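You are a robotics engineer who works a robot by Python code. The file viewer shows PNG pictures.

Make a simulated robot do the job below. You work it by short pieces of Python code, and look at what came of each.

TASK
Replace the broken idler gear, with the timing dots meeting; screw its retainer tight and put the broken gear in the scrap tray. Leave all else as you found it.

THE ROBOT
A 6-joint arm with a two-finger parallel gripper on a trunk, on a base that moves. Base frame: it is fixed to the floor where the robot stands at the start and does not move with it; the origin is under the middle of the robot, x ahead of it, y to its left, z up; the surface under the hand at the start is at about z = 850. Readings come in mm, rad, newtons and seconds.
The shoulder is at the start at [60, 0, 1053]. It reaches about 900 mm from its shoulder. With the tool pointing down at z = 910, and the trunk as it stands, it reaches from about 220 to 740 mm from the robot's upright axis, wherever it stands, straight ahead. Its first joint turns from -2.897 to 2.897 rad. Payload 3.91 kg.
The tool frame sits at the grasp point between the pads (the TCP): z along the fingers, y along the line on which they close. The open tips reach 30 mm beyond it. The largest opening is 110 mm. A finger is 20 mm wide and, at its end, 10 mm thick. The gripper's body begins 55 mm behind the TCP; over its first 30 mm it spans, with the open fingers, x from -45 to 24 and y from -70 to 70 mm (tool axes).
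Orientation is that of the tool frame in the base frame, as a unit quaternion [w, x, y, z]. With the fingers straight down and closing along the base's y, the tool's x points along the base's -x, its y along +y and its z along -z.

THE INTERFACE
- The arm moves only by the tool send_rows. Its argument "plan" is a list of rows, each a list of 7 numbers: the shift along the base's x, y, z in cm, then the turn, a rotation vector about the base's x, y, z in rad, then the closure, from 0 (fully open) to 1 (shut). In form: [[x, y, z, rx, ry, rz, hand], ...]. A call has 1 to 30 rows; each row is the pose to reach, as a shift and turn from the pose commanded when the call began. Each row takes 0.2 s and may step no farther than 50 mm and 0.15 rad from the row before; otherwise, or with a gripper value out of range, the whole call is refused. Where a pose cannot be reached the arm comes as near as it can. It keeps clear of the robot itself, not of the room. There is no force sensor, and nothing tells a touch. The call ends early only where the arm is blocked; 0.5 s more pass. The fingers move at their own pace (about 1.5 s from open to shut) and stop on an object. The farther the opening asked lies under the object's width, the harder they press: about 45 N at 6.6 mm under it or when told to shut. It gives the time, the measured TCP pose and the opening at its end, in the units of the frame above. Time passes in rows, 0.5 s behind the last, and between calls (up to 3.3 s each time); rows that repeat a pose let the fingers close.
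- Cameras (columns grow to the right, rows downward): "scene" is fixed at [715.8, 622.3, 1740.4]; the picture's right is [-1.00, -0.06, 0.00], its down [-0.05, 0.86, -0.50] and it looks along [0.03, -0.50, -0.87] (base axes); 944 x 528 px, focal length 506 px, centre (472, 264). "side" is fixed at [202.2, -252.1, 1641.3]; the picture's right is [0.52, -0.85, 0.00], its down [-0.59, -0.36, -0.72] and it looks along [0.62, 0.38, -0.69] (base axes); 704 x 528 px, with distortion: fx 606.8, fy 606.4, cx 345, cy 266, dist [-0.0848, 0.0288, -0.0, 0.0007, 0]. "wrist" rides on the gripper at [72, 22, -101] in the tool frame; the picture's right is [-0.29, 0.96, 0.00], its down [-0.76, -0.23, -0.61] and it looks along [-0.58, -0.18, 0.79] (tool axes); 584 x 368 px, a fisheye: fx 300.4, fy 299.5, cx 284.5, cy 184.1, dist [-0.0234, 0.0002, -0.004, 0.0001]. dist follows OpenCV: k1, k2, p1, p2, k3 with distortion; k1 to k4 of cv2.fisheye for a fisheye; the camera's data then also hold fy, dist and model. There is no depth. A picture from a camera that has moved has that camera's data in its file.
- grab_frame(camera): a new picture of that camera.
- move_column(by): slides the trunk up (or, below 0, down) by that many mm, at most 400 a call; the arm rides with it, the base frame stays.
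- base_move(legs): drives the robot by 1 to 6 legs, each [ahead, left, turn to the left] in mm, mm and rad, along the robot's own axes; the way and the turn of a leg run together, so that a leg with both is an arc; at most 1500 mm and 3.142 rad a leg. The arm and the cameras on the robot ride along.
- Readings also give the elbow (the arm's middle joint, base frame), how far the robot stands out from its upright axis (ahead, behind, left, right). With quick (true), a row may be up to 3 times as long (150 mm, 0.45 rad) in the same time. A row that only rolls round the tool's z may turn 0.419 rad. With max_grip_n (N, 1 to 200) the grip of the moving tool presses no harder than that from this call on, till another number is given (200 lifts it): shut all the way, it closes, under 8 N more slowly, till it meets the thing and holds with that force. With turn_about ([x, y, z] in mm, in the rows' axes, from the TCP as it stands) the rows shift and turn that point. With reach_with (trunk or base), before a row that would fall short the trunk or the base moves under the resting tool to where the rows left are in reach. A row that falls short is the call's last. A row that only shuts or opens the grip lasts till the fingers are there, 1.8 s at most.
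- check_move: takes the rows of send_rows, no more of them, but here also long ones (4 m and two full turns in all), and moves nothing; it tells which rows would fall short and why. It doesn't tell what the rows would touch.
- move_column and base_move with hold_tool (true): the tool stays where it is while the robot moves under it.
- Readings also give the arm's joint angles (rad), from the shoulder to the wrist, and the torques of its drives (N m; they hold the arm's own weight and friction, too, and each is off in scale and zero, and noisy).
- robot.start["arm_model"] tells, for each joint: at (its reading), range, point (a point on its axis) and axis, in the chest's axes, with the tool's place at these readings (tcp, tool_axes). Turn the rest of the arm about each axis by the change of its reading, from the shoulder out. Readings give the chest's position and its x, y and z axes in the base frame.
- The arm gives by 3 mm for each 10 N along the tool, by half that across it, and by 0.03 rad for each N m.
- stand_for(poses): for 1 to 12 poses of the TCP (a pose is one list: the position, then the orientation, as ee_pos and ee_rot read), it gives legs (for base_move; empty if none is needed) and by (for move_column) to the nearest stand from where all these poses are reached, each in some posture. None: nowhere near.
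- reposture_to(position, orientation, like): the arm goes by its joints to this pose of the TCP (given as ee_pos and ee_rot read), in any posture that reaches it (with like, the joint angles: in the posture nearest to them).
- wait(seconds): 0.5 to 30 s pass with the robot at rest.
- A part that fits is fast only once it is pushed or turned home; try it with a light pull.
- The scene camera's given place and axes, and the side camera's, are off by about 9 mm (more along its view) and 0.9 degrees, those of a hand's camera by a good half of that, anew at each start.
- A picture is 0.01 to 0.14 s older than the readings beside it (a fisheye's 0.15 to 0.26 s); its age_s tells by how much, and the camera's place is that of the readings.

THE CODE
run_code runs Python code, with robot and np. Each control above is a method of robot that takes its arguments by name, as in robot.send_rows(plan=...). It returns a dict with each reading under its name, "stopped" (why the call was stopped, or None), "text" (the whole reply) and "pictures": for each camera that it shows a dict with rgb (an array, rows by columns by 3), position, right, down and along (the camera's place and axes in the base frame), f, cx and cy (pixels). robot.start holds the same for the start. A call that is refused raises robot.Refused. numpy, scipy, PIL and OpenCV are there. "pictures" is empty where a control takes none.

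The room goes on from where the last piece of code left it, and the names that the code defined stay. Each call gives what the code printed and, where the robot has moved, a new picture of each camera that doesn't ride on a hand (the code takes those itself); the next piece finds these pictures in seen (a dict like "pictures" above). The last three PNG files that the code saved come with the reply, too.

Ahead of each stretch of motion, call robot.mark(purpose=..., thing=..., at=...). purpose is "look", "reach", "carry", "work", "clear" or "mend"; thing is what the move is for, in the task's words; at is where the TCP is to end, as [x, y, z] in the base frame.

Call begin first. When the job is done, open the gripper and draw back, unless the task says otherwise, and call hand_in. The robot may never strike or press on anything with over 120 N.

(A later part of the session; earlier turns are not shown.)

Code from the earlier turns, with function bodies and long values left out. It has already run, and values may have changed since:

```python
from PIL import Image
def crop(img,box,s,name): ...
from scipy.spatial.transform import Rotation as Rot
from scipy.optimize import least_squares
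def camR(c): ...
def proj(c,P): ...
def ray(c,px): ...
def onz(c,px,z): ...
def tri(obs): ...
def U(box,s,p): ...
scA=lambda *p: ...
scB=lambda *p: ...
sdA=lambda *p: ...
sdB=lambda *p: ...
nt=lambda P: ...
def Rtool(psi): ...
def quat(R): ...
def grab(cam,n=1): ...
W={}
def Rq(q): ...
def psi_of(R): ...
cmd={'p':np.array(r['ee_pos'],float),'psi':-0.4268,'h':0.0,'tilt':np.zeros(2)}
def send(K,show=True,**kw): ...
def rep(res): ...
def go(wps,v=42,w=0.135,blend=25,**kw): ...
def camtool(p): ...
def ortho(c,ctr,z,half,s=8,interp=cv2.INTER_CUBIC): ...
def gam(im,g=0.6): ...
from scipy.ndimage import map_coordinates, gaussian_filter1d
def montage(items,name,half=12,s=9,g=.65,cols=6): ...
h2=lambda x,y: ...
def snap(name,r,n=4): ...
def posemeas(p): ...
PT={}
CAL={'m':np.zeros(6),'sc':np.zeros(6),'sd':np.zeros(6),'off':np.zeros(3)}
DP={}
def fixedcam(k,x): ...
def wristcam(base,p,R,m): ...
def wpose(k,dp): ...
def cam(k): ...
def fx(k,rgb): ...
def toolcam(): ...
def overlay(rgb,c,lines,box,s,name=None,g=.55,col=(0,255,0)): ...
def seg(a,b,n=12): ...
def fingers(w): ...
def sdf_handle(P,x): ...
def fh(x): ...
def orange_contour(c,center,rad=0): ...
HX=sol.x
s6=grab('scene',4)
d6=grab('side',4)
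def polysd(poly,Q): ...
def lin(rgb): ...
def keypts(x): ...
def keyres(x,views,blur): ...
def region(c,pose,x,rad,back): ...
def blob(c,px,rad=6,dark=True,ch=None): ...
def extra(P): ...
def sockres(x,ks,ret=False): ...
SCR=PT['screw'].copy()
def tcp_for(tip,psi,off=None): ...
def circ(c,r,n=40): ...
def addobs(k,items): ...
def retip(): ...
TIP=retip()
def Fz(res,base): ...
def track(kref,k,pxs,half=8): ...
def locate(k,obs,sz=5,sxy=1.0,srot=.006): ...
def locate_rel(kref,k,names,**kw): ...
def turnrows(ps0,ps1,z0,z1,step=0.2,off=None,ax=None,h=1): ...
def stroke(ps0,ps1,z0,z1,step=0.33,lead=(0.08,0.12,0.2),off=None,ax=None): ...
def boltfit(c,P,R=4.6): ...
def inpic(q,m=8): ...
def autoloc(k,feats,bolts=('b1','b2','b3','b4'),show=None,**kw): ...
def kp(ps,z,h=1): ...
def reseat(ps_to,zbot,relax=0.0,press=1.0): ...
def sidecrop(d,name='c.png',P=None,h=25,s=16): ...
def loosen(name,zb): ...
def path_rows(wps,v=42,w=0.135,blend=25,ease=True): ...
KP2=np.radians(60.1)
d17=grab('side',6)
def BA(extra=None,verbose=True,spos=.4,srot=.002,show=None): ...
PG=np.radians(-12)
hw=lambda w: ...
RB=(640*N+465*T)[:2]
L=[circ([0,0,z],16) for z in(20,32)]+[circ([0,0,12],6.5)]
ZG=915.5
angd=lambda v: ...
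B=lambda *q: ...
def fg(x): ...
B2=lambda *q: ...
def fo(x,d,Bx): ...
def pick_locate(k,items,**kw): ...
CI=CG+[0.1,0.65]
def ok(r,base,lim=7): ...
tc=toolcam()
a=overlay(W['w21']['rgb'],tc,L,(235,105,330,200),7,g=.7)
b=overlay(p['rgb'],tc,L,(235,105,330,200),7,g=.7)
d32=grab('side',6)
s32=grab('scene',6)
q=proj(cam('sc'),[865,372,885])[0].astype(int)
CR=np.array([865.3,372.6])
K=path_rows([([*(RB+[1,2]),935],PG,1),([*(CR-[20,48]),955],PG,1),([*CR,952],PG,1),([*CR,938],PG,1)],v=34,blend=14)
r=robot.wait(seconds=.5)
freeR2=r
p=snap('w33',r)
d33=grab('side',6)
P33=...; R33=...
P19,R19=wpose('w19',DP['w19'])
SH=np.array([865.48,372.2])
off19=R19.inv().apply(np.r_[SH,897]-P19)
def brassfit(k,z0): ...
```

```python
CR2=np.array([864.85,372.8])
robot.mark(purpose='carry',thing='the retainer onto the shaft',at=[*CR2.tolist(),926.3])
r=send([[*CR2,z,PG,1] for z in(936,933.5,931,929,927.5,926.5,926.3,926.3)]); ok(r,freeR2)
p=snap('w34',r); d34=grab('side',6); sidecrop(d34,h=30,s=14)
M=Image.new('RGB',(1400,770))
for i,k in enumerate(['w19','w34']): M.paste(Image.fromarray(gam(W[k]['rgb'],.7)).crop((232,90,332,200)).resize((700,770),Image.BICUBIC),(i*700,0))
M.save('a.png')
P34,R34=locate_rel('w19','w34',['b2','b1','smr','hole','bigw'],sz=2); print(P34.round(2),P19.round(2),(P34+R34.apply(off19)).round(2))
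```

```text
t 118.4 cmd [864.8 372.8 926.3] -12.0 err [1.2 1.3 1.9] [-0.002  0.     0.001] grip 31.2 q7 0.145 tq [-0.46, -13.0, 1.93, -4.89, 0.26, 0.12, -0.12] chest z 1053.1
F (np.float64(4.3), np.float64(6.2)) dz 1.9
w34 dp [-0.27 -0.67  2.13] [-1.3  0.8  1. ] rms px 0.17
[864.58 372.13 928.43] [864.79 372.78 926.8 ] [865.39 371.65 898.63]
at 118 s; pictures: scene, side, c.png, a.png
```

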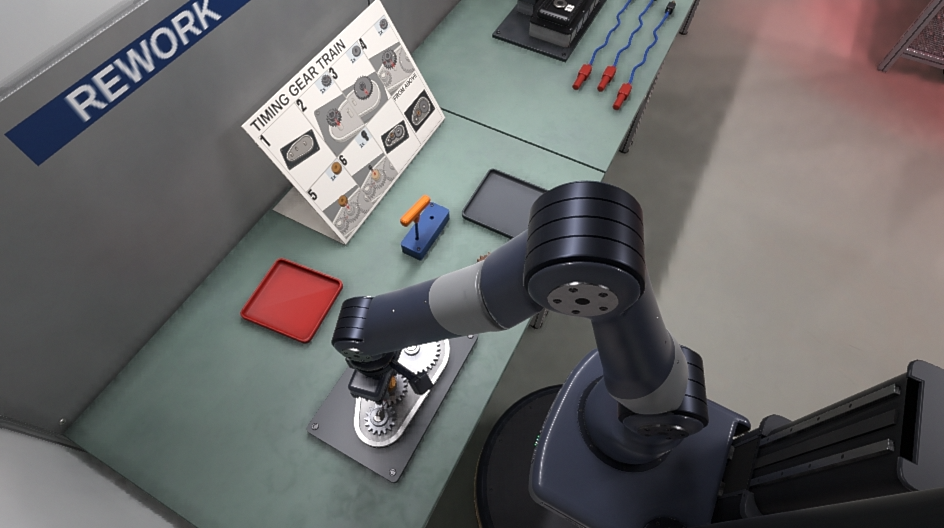

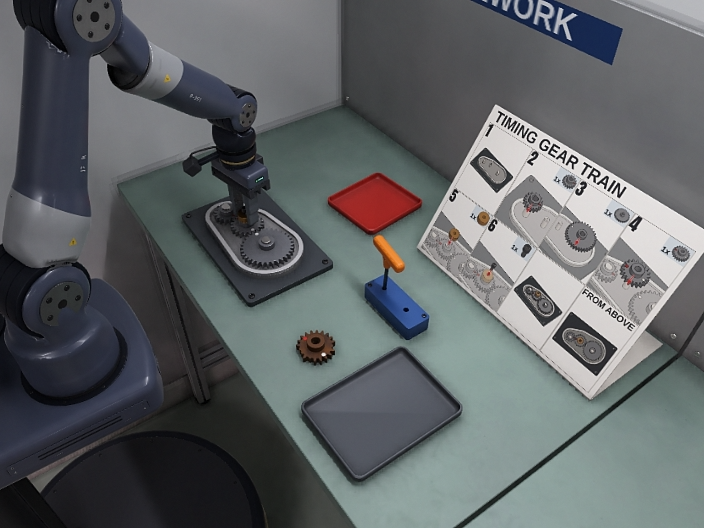

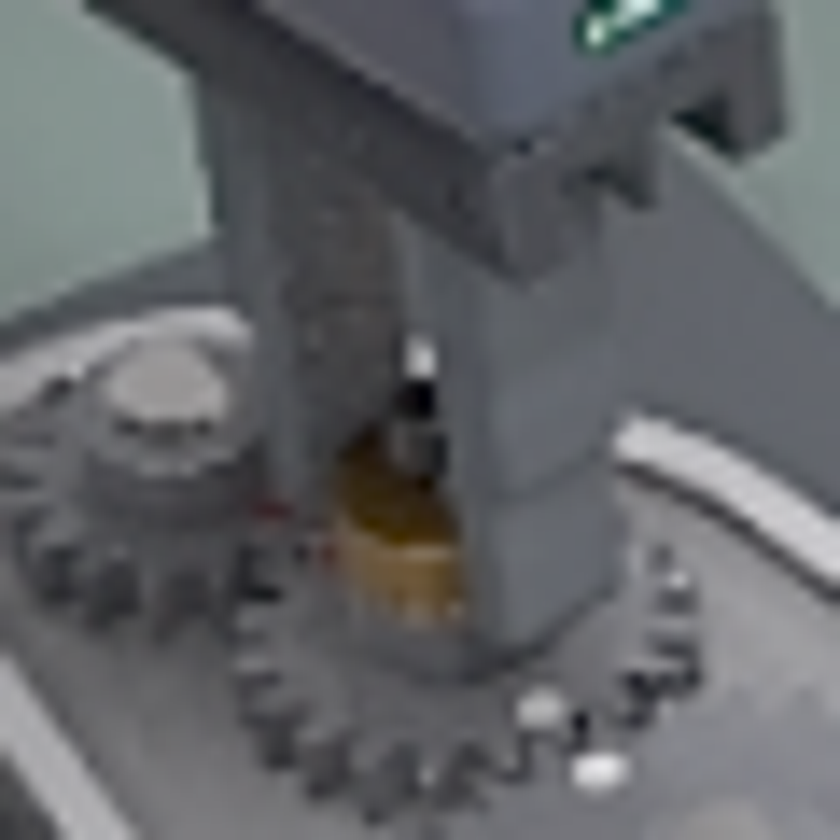

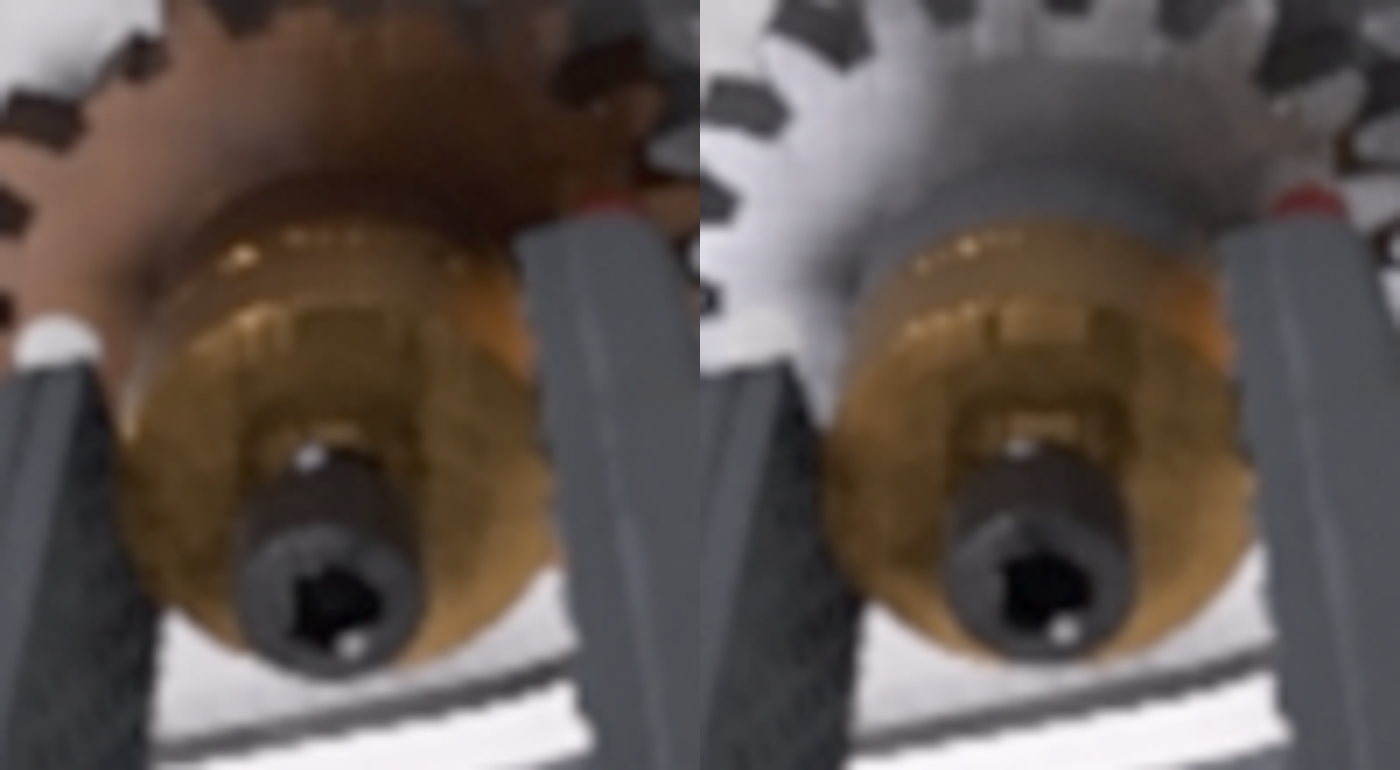

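```python
robot.mark(purpose='clear',thing='the retainer',at=[*CR2.tolist(),927.5])
r=send([[*CR2,927.3,PG,hw(35)],[*CR2,927.5,PG,hw(46)]],show=False)
p=snap('w35',r)
robot.mark(purpose='reach',thing='the hex key',at=[853.0,62.0,1012.0])
K=path_rows([([*CR2,965],PG,hw(48)),([862,300,1000],PG+.25,hw(48)),([855,130,1024],KP2-.1,hw(46)),([853,62,1018],KP2,hw(44))],v=40,w=.14,blend=16)
r=send(K); r=robot.wait(seconds=.5)
p=snap('w36',r); crop(p['rgb'],(0,0,584,368),2,'a.png'); d36=grab('side',8); s36=grab('scene',8)
q=proj(cam('sd'),SCR)[0].astype(int); box=(q[0]-15,q[1]-12,q[0]+15,q[1]+24)
M=Image.new('RGB',(1200,720))
for i,d in enumerate([d17,d36]): M.paste(Image.fromarray(gam(d['rgb'])).crop(box).resize((600,720),Image.BICUBIC),(i*600,0))
M.save('c.png')
M=Image.new('RGB',(1400,770))
for i,k in enumerate(['w34','w35']): M.paste(Image.fromarray(gam(W[k]['rgb'],.7)).crop((232,90,332,200)).resize((700,770),Image.BICUBIC),(i*700,0))
M.save('b.png')
```

```text
t 122.9 cmd [ 853.   62. 1018.] 60.1 err [1.7 0.5 0.7] [-0.001  0.002  0.001] grip 44.4 q7 -1.756 tq [-0.25, -18.33, 1.98, -7.74, 0.06, 0.0, -0.06] chest z 1053.1
at 123 s; pictures: scene, side, a.png, c.png, b.png
```

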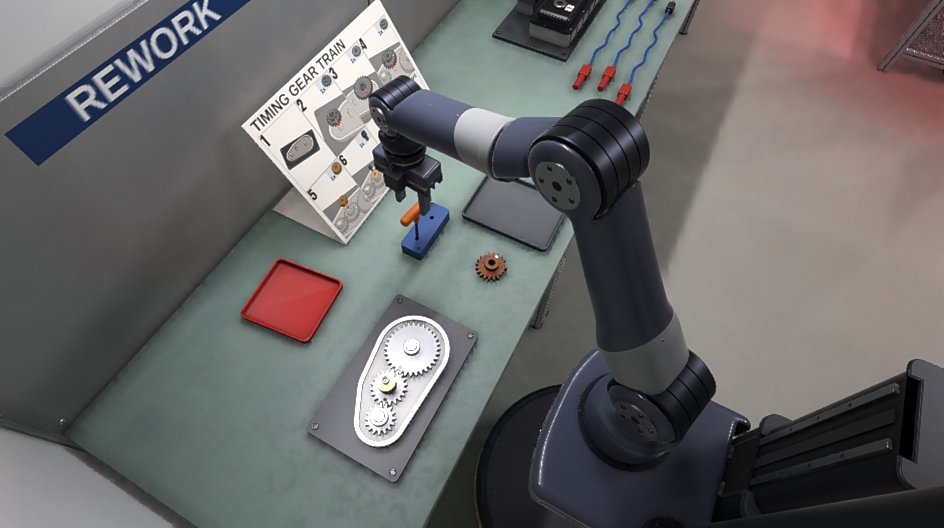

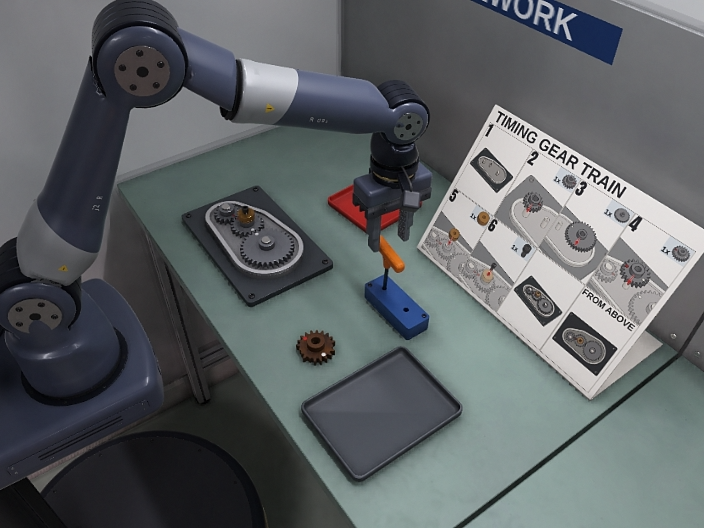

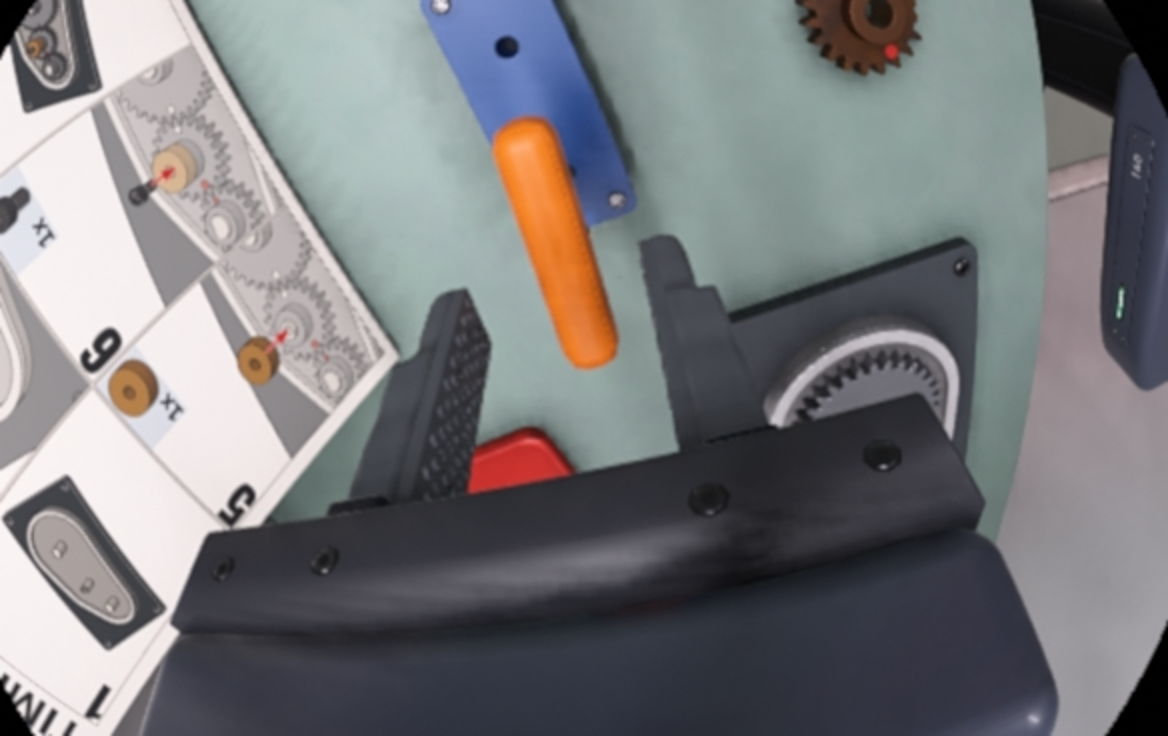

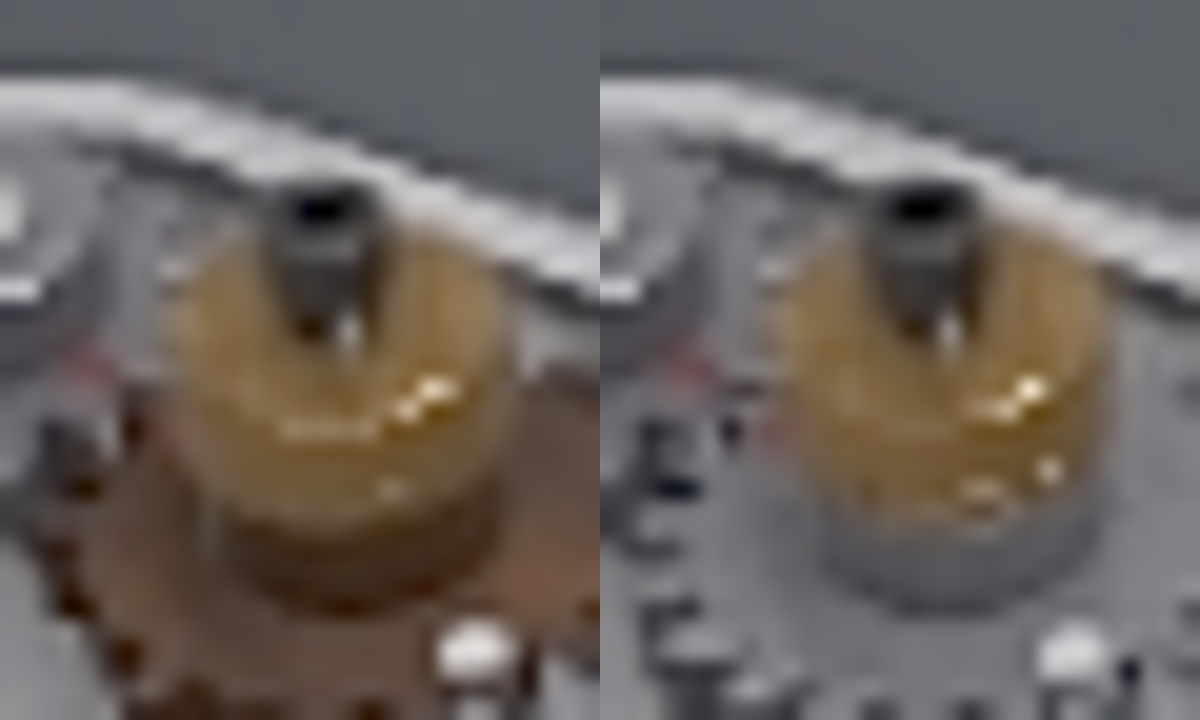

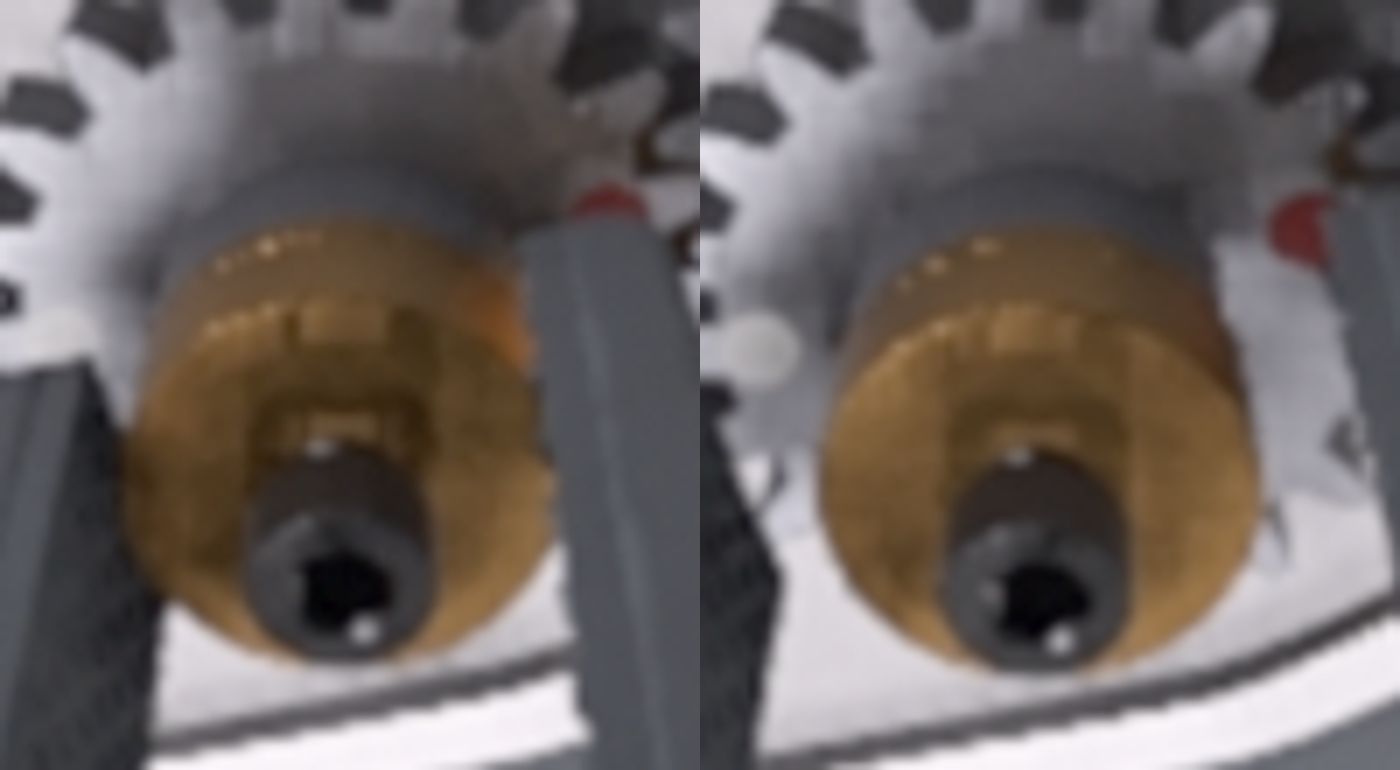

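```python
pick_locate('w36',[('hole',blob(W['w36'],h2(507,46),9),.25),('h2',h2(617,200),.4),('h1',h2(441,5),.5),('b2',h2(962,266),.5)],sz=.5,sxy=.5)
def fit_handle(cams,hc,shape=None):
    CT=[]
    for c,filt in cams:
        px=orange_contour(c,hc,0); d=ray(c,px); o=c['position']
        t=((hc-o)@d.T); P=o+d[:,None,:]*(t[:,None]+np.linspace(-70,70,141))[:,:,None]
        keep=np.ones(len(px),bool)
        if filt: keep=~((np.hypot(P[...,0]-hc[0],P[...,1]-hc[1])<10)&(P[...,2]<hc[2]-6)&(P[...,2]>hc[2]-45)).any(1)
        CT.append((P[keep],t[keep]/c['f']))
    f=lambda x:np.r_[np.concatenate([sdf_handle(P,np.r_[x[:5],HX[5:]]).min(1)/s for P,s in CT]),(x[2]-hc[2])*3]
    s=least_squares(f,np.r_[hc,np.radians(60),0],loss='soft_l1',f_scale=.5); print(s.x[:3].round(2),np.degrees(s.x[3:]).round(2),np.std(s.fun).round(2)); return s.x
hc=np.array([853.5,62,967.6])
print('first'); H0=fit_handle([(cam('sc'),1),(cam('sd'),1),(cam('w4'),0)],hc); fit_handle([(cam('sc'),1),(cam('sd'),1)],hc)
print('now'); H1=fit_handle([(fx('sc',s32['rgb']),1),(fx('sd',d34['rgb']),1),(cam('w36'),0)],hc); fit_handle([(fx('sc',s32['rgb']),1),(fx('sd',d34['rgb']),1)],hc); fit_handle([(cam('w36'),0)],hc)
print(PT['keyhole2'])
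c=cam('w33'); overlay(c['rgb'],c,[seg(PT['keyhole2'],PT['keyhole2']+[0,0,89]),seg(PT['keyhole2'],H1[:3])],(0,230,80,330),9,'a.png')
c=fx('sd',d34['rgb']); overlay(c['rgb'],c,[seg(PT['keyhole2'],PT['keyhole2']+[0,0,89]),seg(PT['keyhole2'],H1[:3])],(362,228,412,298),13,'b.png')
```

```text
w36 dp [ 0.37 -0.06  0.51] [-0.1  1.4 -0.1] rms px 0.25
first
[854.16  65.06 968.55] [60.04 -1.73] 0.36
[854.75  65.15 968.22] [62.2  -4.11] 0.32
now
[851.    59.43 967.56] [59.99 -2.97] 0.3
[851.07  59.54 967.68] [61.36 -6.13] 0.28
[850.94  59.43 967.89] [59.84 -1.93] 0.23
[854.85249396  64.65015335 878.39443598]
at 123 s; pictures: a.png, b.png
```

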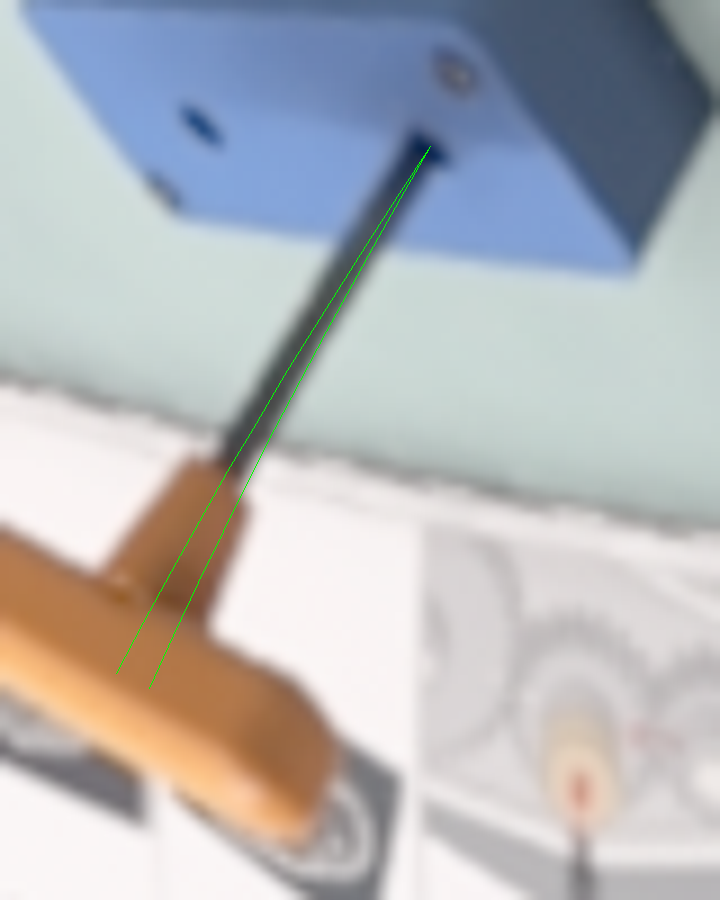

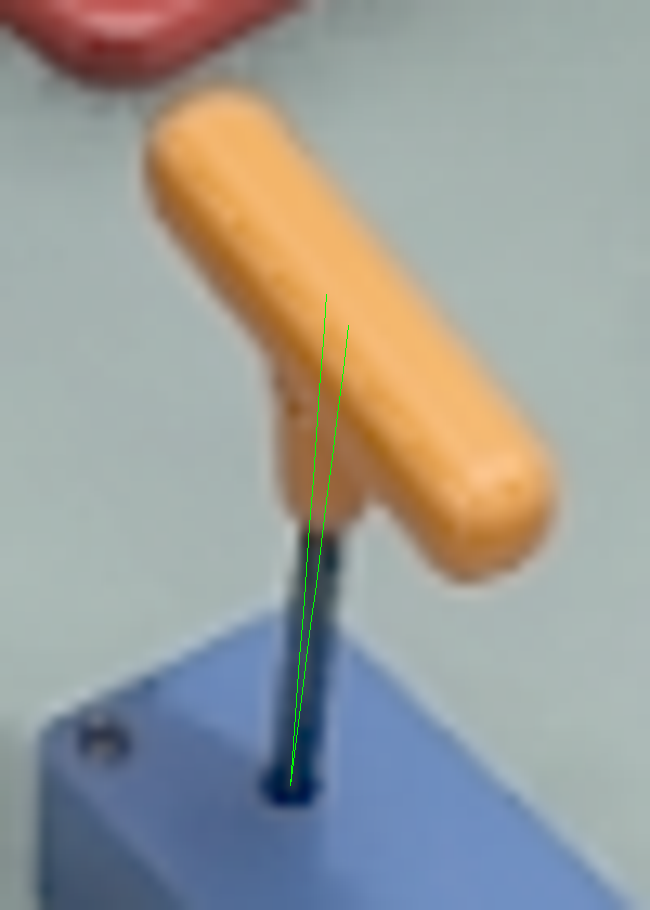

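```python
TAX=np.array([0.867,-0.498,0]); cmd['tl']=0.0
def send_t(K,**kw):
    """rows: x,y,z,psi,hand,tilt about TAX"""
    R0=Rot.from_rotvec(TAX*cmd['tl'])*Rtool(cmd['psi'])
    plan=[[*((np.array(k[:3])-cmd['p'])/10),*(Rot.from_rotvec(TAX*k[5])*Rtool(k[3])*R0.inv()).as_rotvec(),k[4]] for k in K]
    res=robot.send_rows(plan=[[float(x) for x in row] for row in plan],**kw)
    k=K[-1]; cmd.update(p=np.array(k[:3],float),psi=k[3],h=k[4],tl=k[5])
    if res['stopped']: print('STOPPED',res['text'])
    rep(res); return res
G2=np.array([851.0,59.0,966.8]); up=np.array([-.498*.06,-.867*.06,1])
robot.mark(purpose='reach',thing='the hex key',at=G2.tolist())
r=send_t([[852,60.5,1010,KP2,hw(42),.02],[*(G2+up*26+[.4,.7,0]),KP2,hw(38),.045],[*(G2+up*11),KP2,hw(34),.06],[*(G2+up*3),KP2,hw(32),.06],[*G2,KP2,hw(30),.06],[*G2,KP2,1,.06]])
p=snap('w37',r)
M=Image.new('RGB',(1400,910))
for i,k in enumerate(['w5','w37']): M.paste(Image.fromarray(gam(W[k]['rgb'],.7)).crop((222,80,322,210)).resize((700,910),Image.BICUBIC),(i*700,0))
M.save('a.png')
```

```text
t 125.2 cmd [851.   59.  966.8] 60.1 err [ 0.5  2.1 -1.1] [ 0.051 -0.028  0.001] grip 17.2 q7 -1.812 tq [-0.26, -19.4, 2.09, -7.63, 0.21, 0.11, -0.11] chest z 1053.1
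at 125 s; pictures: scene, side, a.png
```

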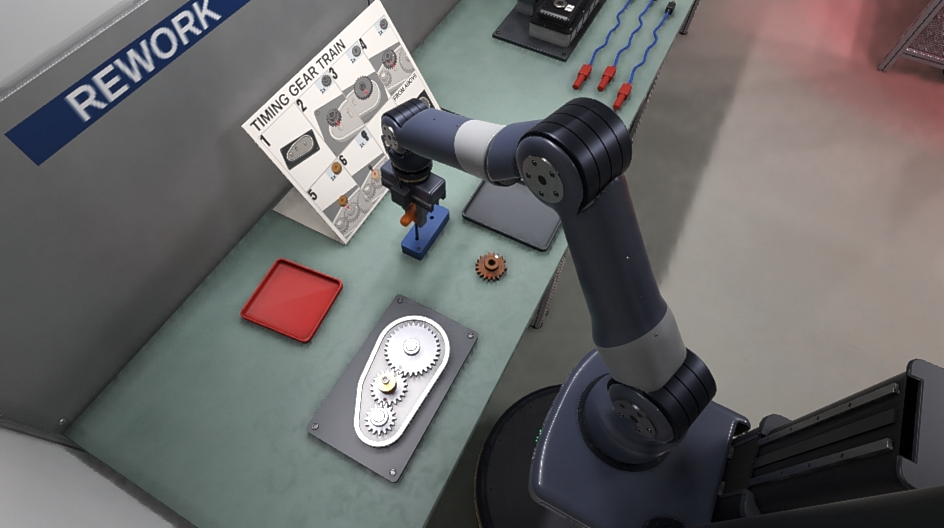

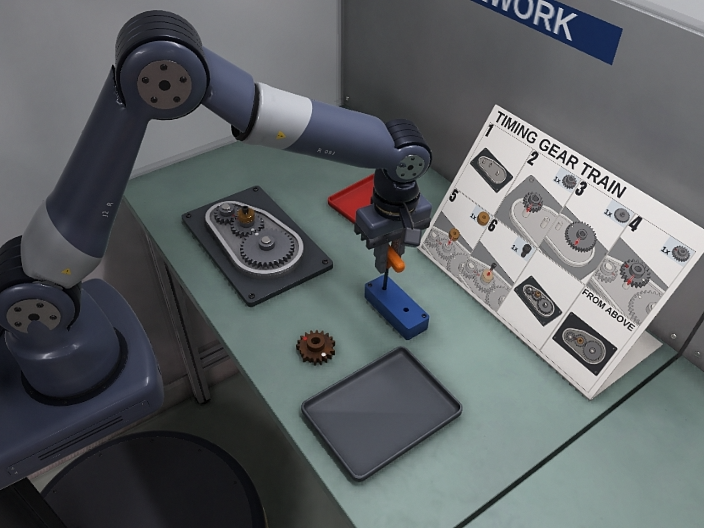

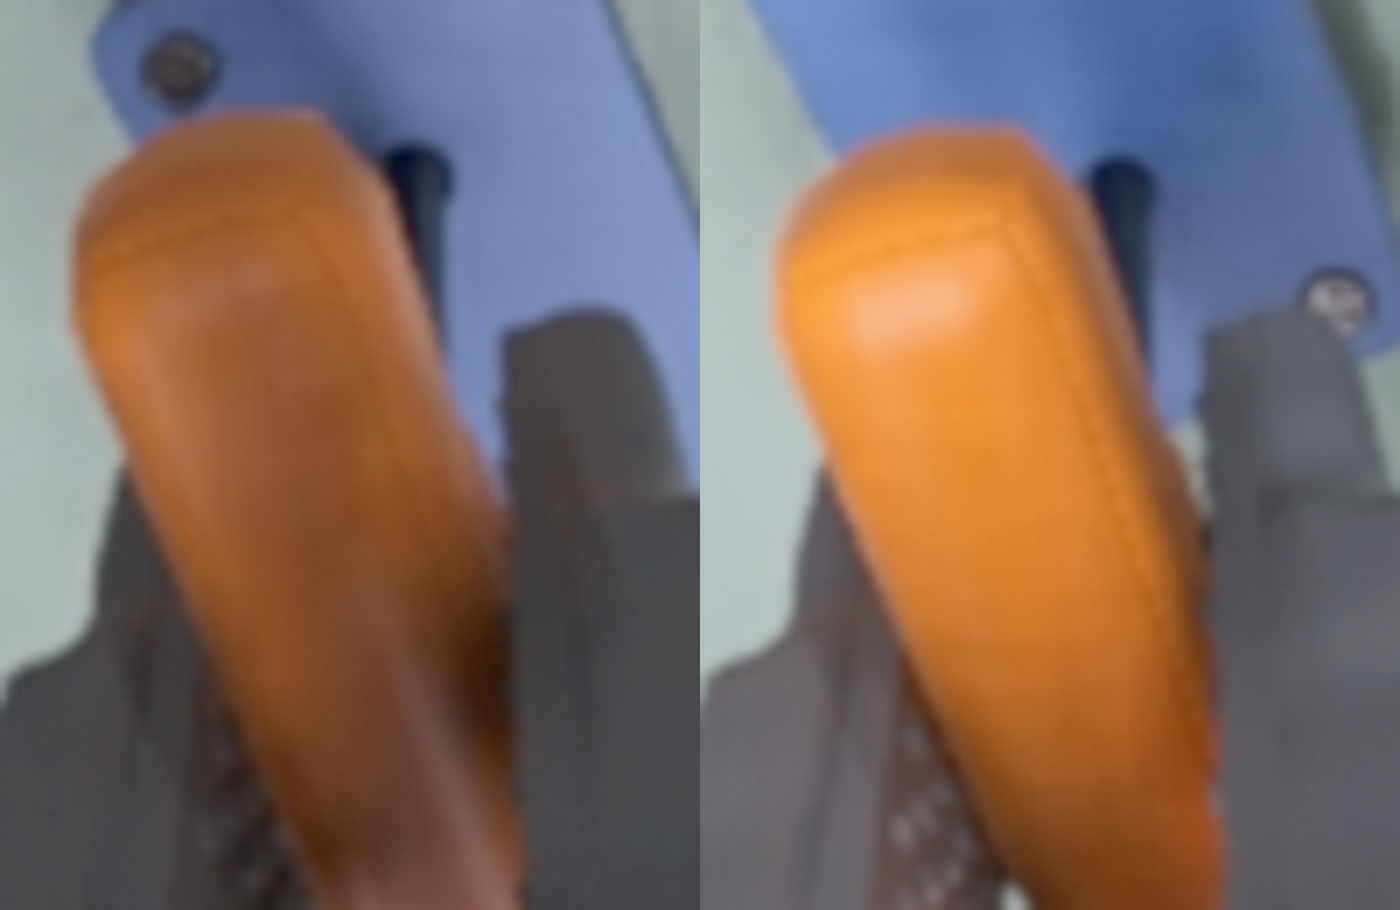

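```python
robot.mark(purpose='carry',thing='the hex key',at=[857.0,150.0,1050.0])
K=[[852.0,60.6,970,KP2,1,.042],[853.6,63.1,977,KP2,1,.016],[854.6,64.6,988,KP2,1,0],[854.6,64.6,1005,KP2,1,0],[854.7,67,1025,KP2+.06,1,0],[855.2,85,1041,KP2+.19,1,0],[856,112,1048,KP2+.33,1,0],[856.7,137,1050,KP2+.45,1,0],[857,148,1050,KP2+.51,1,0],[857,150,1050,KP2+.52,1,0]]
r=send_t(K); r=robot.wait(seconds=.5)
p=snap('w38',r,6); s38=grab('scene',6); d38=grab('side',6)
crop(p['rgb'],(0,0,584,368),2,'a.png')
M=Image.new('RGB',(960,640))
for i,k in enumerate(['w6','w38']): M.paste(Image.fromarray(gam(W[k]['rgb'],.5)).crop((262,76,292,116)).resize((480,640),Image.BICUBIC),(i*480,0))
M.save('b.png')
def tipfit(k,s_,d_,pose):
    x=np.r_[TIP,.52,5.3,0,0]
    views=[region(cam(k),pose,x,7,9),region(fx('sc',s_['rgb']),pose,x,4,4),region(fx('sd',d_['rgb']),pose,x,5,20)]
    sol=least_squares(lambda y:np.r_[keyres(y[:7],views,y[7:]),y[5:7]/.3,(y[3]-.52)/.02],np.r_[x,.8,.6,.6]); return sol.x[:3]
a_,b_,c_,d_=posemeas(p); DP['w38']=np.r_[((a_+b_)/2-CAL['off'])*.3,(c_+d_)/2*.8]
print(DP['w38'],tipfit('w38',s38,d38,wpose('w38',DP['w38'])),tipfit('w6',s6,d6,wpose('w6',DP['w6']*[1,0,0,1,1,0])))
```

```text
t 127.7 cmd [ 857.  150. 1050.] 89.9 err [ 0.8  0.8 -0.2] [0.003 0.006 0.003] grip 17.2 q7 -2.133 tq [0.1, -15.24, 2.06, -8.34, 0.15, 0.11, -0.14] chest z 1053.1
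[0.09777097 0.23424235 0.18121376 0.00262759 0.00421909 0.00287736] [ -2.5325727    2.87537634 111.85389336] [-5.78144093e-02 -4.69877531e-01  1.14367466e+02]
at 128 s; pictures: scene, side, a.png, b.png
```

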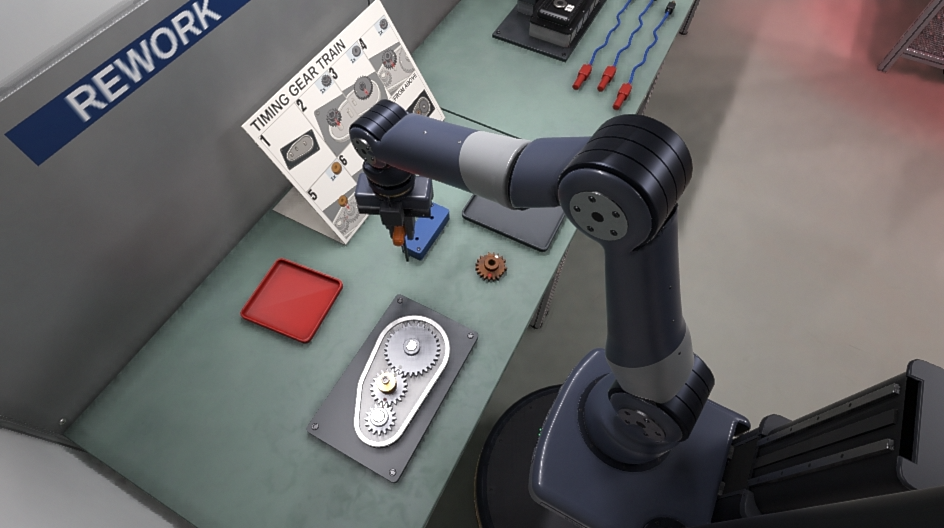

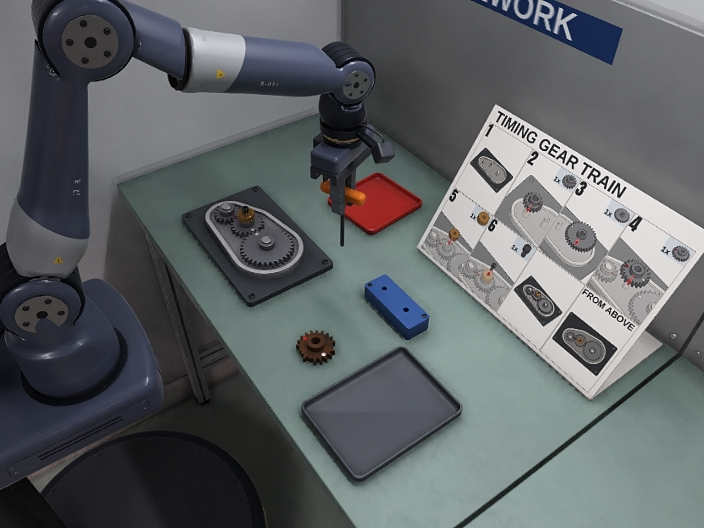

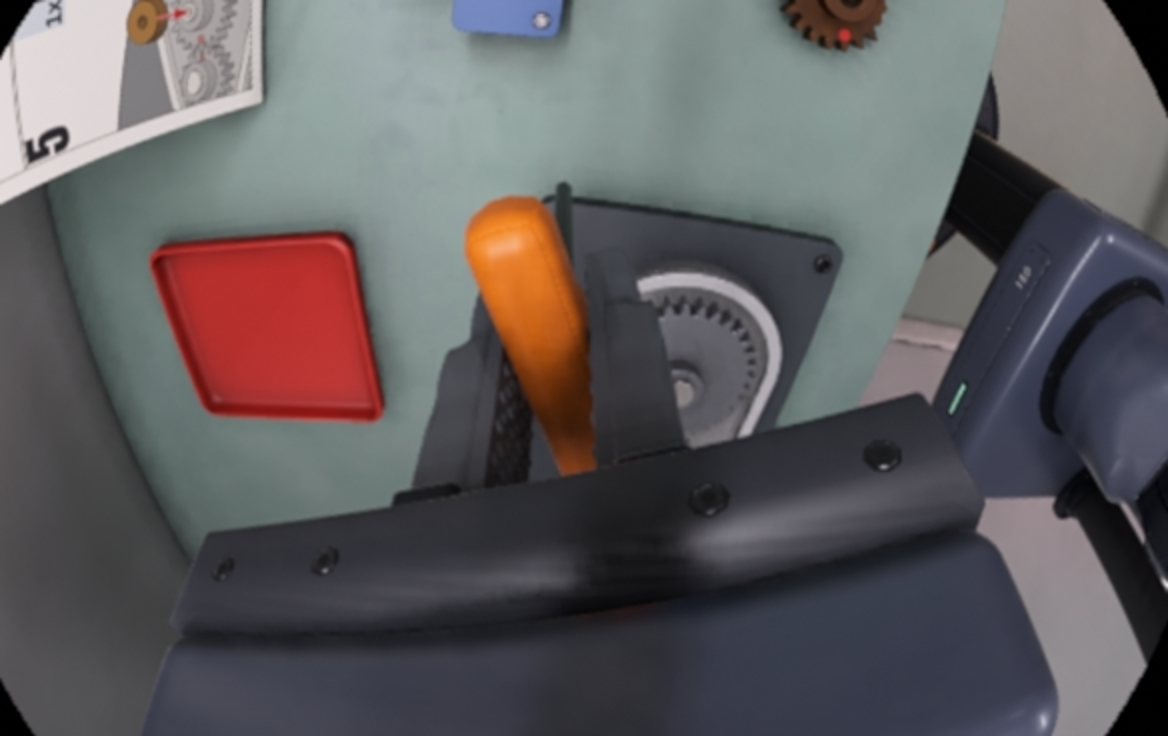

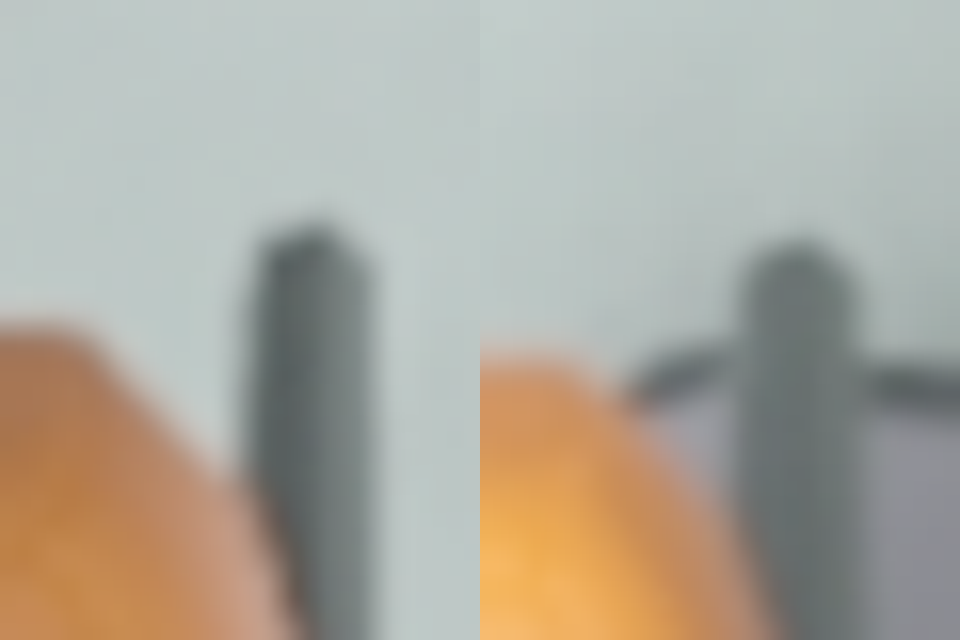

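```python
TIP1=TIP.copy(); TIP=np.array([-0.98,-0.52,114.7]); AX=np.array([865.35,372.3])
PT1=np.radians(155)
tgt=np.array(kp(PT1,1037.8)[:3])
robot.mark(purpose='carry',thing='the hex key to the retainer screw',at=tgt.tolist())
r=go([(tgt+[0,-8,14],PT1,1),(tgt,PT1,1)],v=35,blend=10); r=robot.wait(seconds=.5); rep(r); freeT=r
p=snap('w39',r,6); d39=grab('side',6); sidecrop(d39)
crop(p['rgb'],(0,0,584,368),2,'a.png')
overlay(p['rgb'],cam('w39'),[circ([*SH,919.4],6.4),circ([*SH,906.6],16)],(240,50,320,130),12,'b.png',g=.7)
```

```text
t 131.5 cmd [ 866.   371.4 1037.8] 155.0 err [ 1.1  1.2 -0.3] [-0.    -0.     0.001] grip 17.2 q7 -2.775 tq [0.27, -12.68, 1.83, -7.98, 0.18, 0.04, -0.09] chest z 1053.4
t 132.0 cmd [ 866.   371.4 1037.8] 155.0 err [ 1.   1.2 -0.4] [-0.    -0.     0.001] grip 17.2 q7 -2.775 tq [-0.14, -12.86, 2.24, -7.77, 0.11, 0.01, -0.06] chest z 1053.4
at 132 s; pictures: scene, side, c.png, a.png, b.png
```

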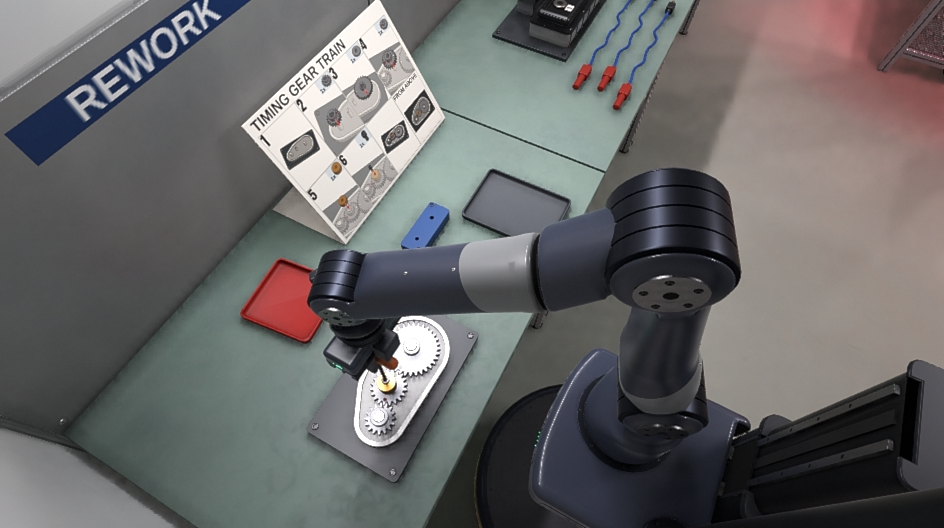

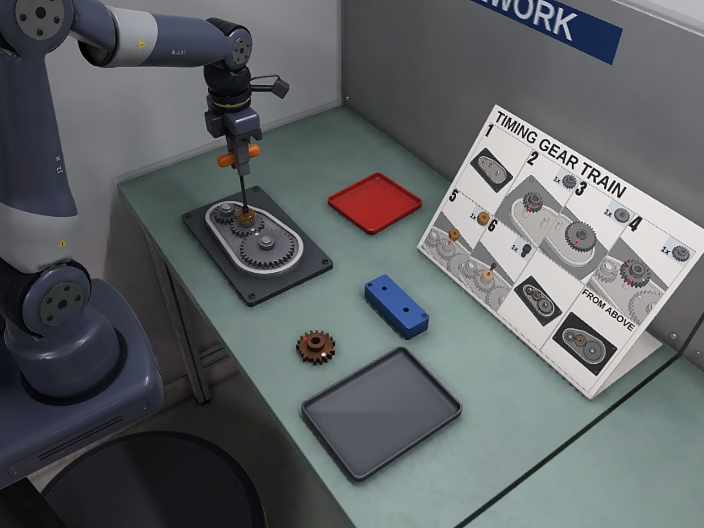

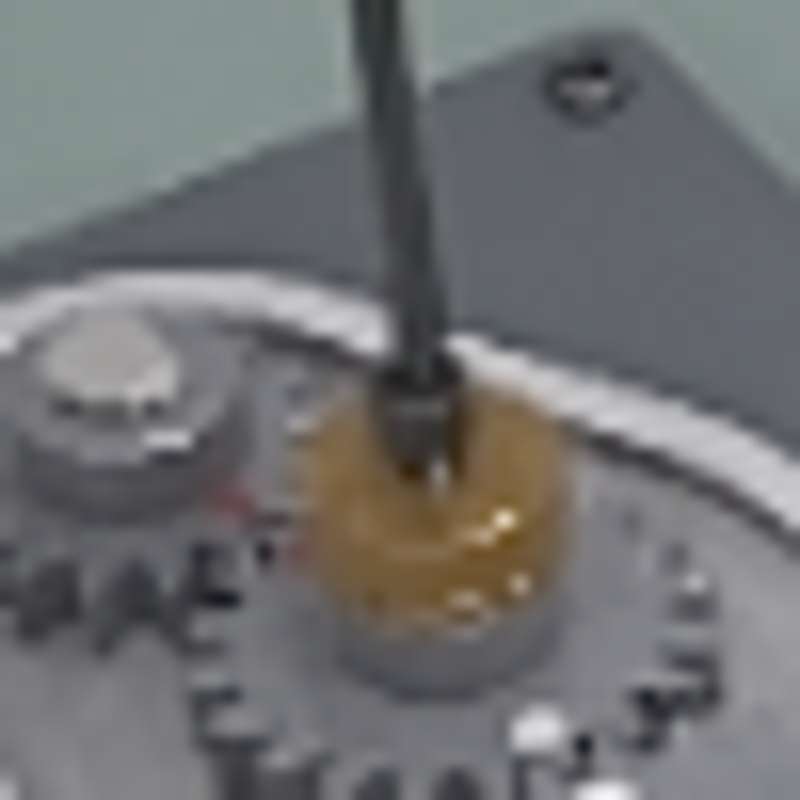

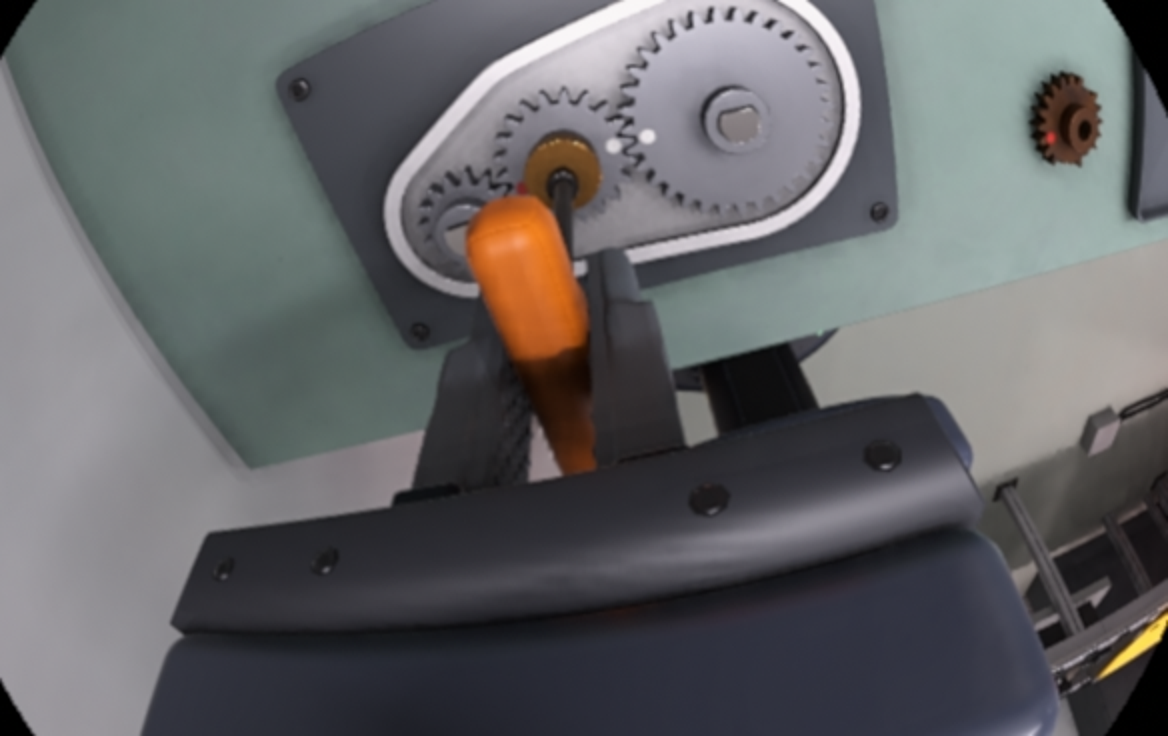

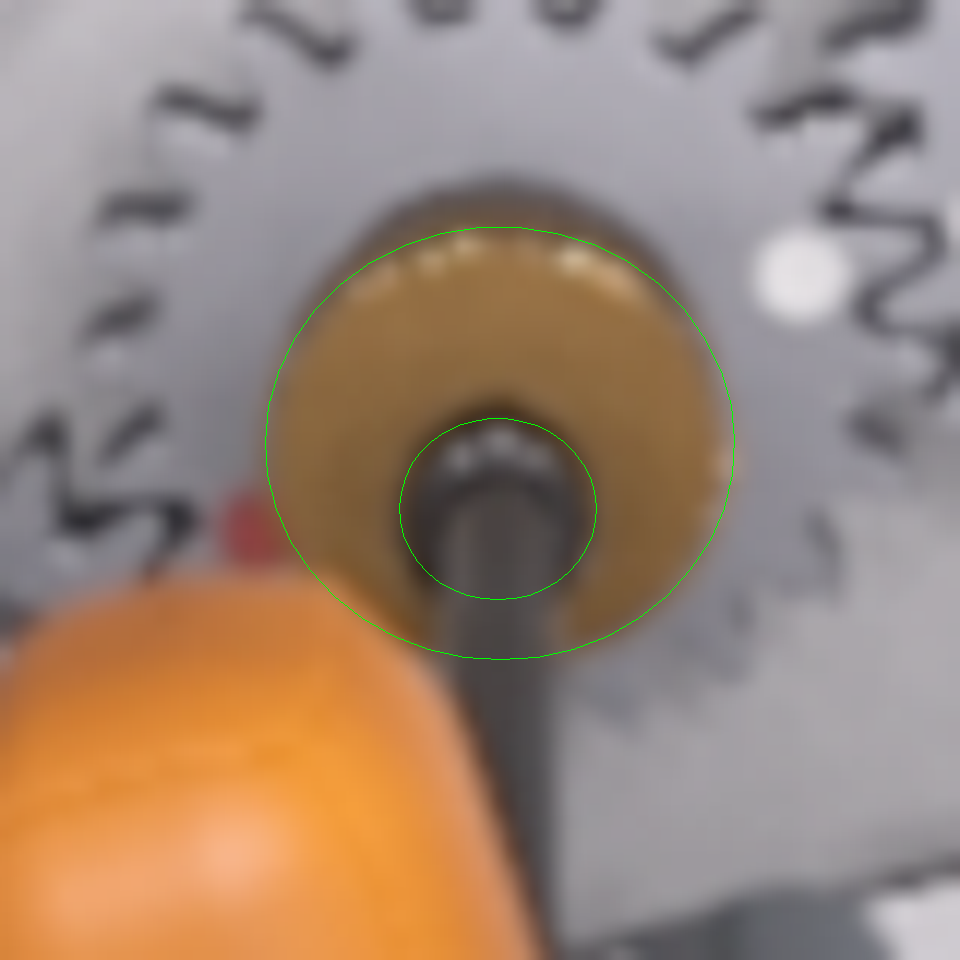

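```python
robot.mark(purpose='work',thing='the hex key into the retainer screw',at=kp(PT1,1028.3)[:3])
r=send([kp(PT1,z) for z in(1035.5,1033,1030.5,1028.8,1028.3)]); ok(r,freeT)
p=snap('w40',r)
def loc_bolts(k,kref):
    P,R=locate_rel(kref,k,['bigw','idw','b2','b3','b4','big']); d=(P+R.apply(TIP)-PT['screw']); print('tip - tight screw top',d.round(2),'tcp z',P[2].round(2)); return P
pick_locate('w39',[('b2',h2(879,212),.5),('b3',h2(420,331),.5),('b4',h2(300,89),.5),('bigw',blob(W['w39'],h2(647,137),6,False,[0,0,1]),.25),('idw',U((240,50),12,(803,276)),.3)],sz=.4,sxy=.5)
loc_bolts('w40','w39'); crop(gam(p['rgb'],.7),(240,50,320,130),12,'b.png')
```

```text
t 133.3 cmd [ 866.   371.4 1028.3] 155.0 err [0.9 0.9 2.2] [ 0.003 -0.003  0.001] grip 17.2 q7 -2.779 tq [0.24, -9.69, 2.01, -5.39, -0.27, -0.17, -0.11] chest z 1053.5
F (np.float64(7.8), np.float64(8.1)) dz 2.2
w39 dp [ 0.6  -0.53  0.28] [-1.7 -0.   1.7] rms px 0.32
w40 dp [-0.13 -0.23  2.73] [ 3.6 -2.1  1. ] rms px 0.18
tip - tight screw top [-0.06  0.22  1.84] tcp z 1031.03
at 133 s; pictures: scene, side, b.png
```

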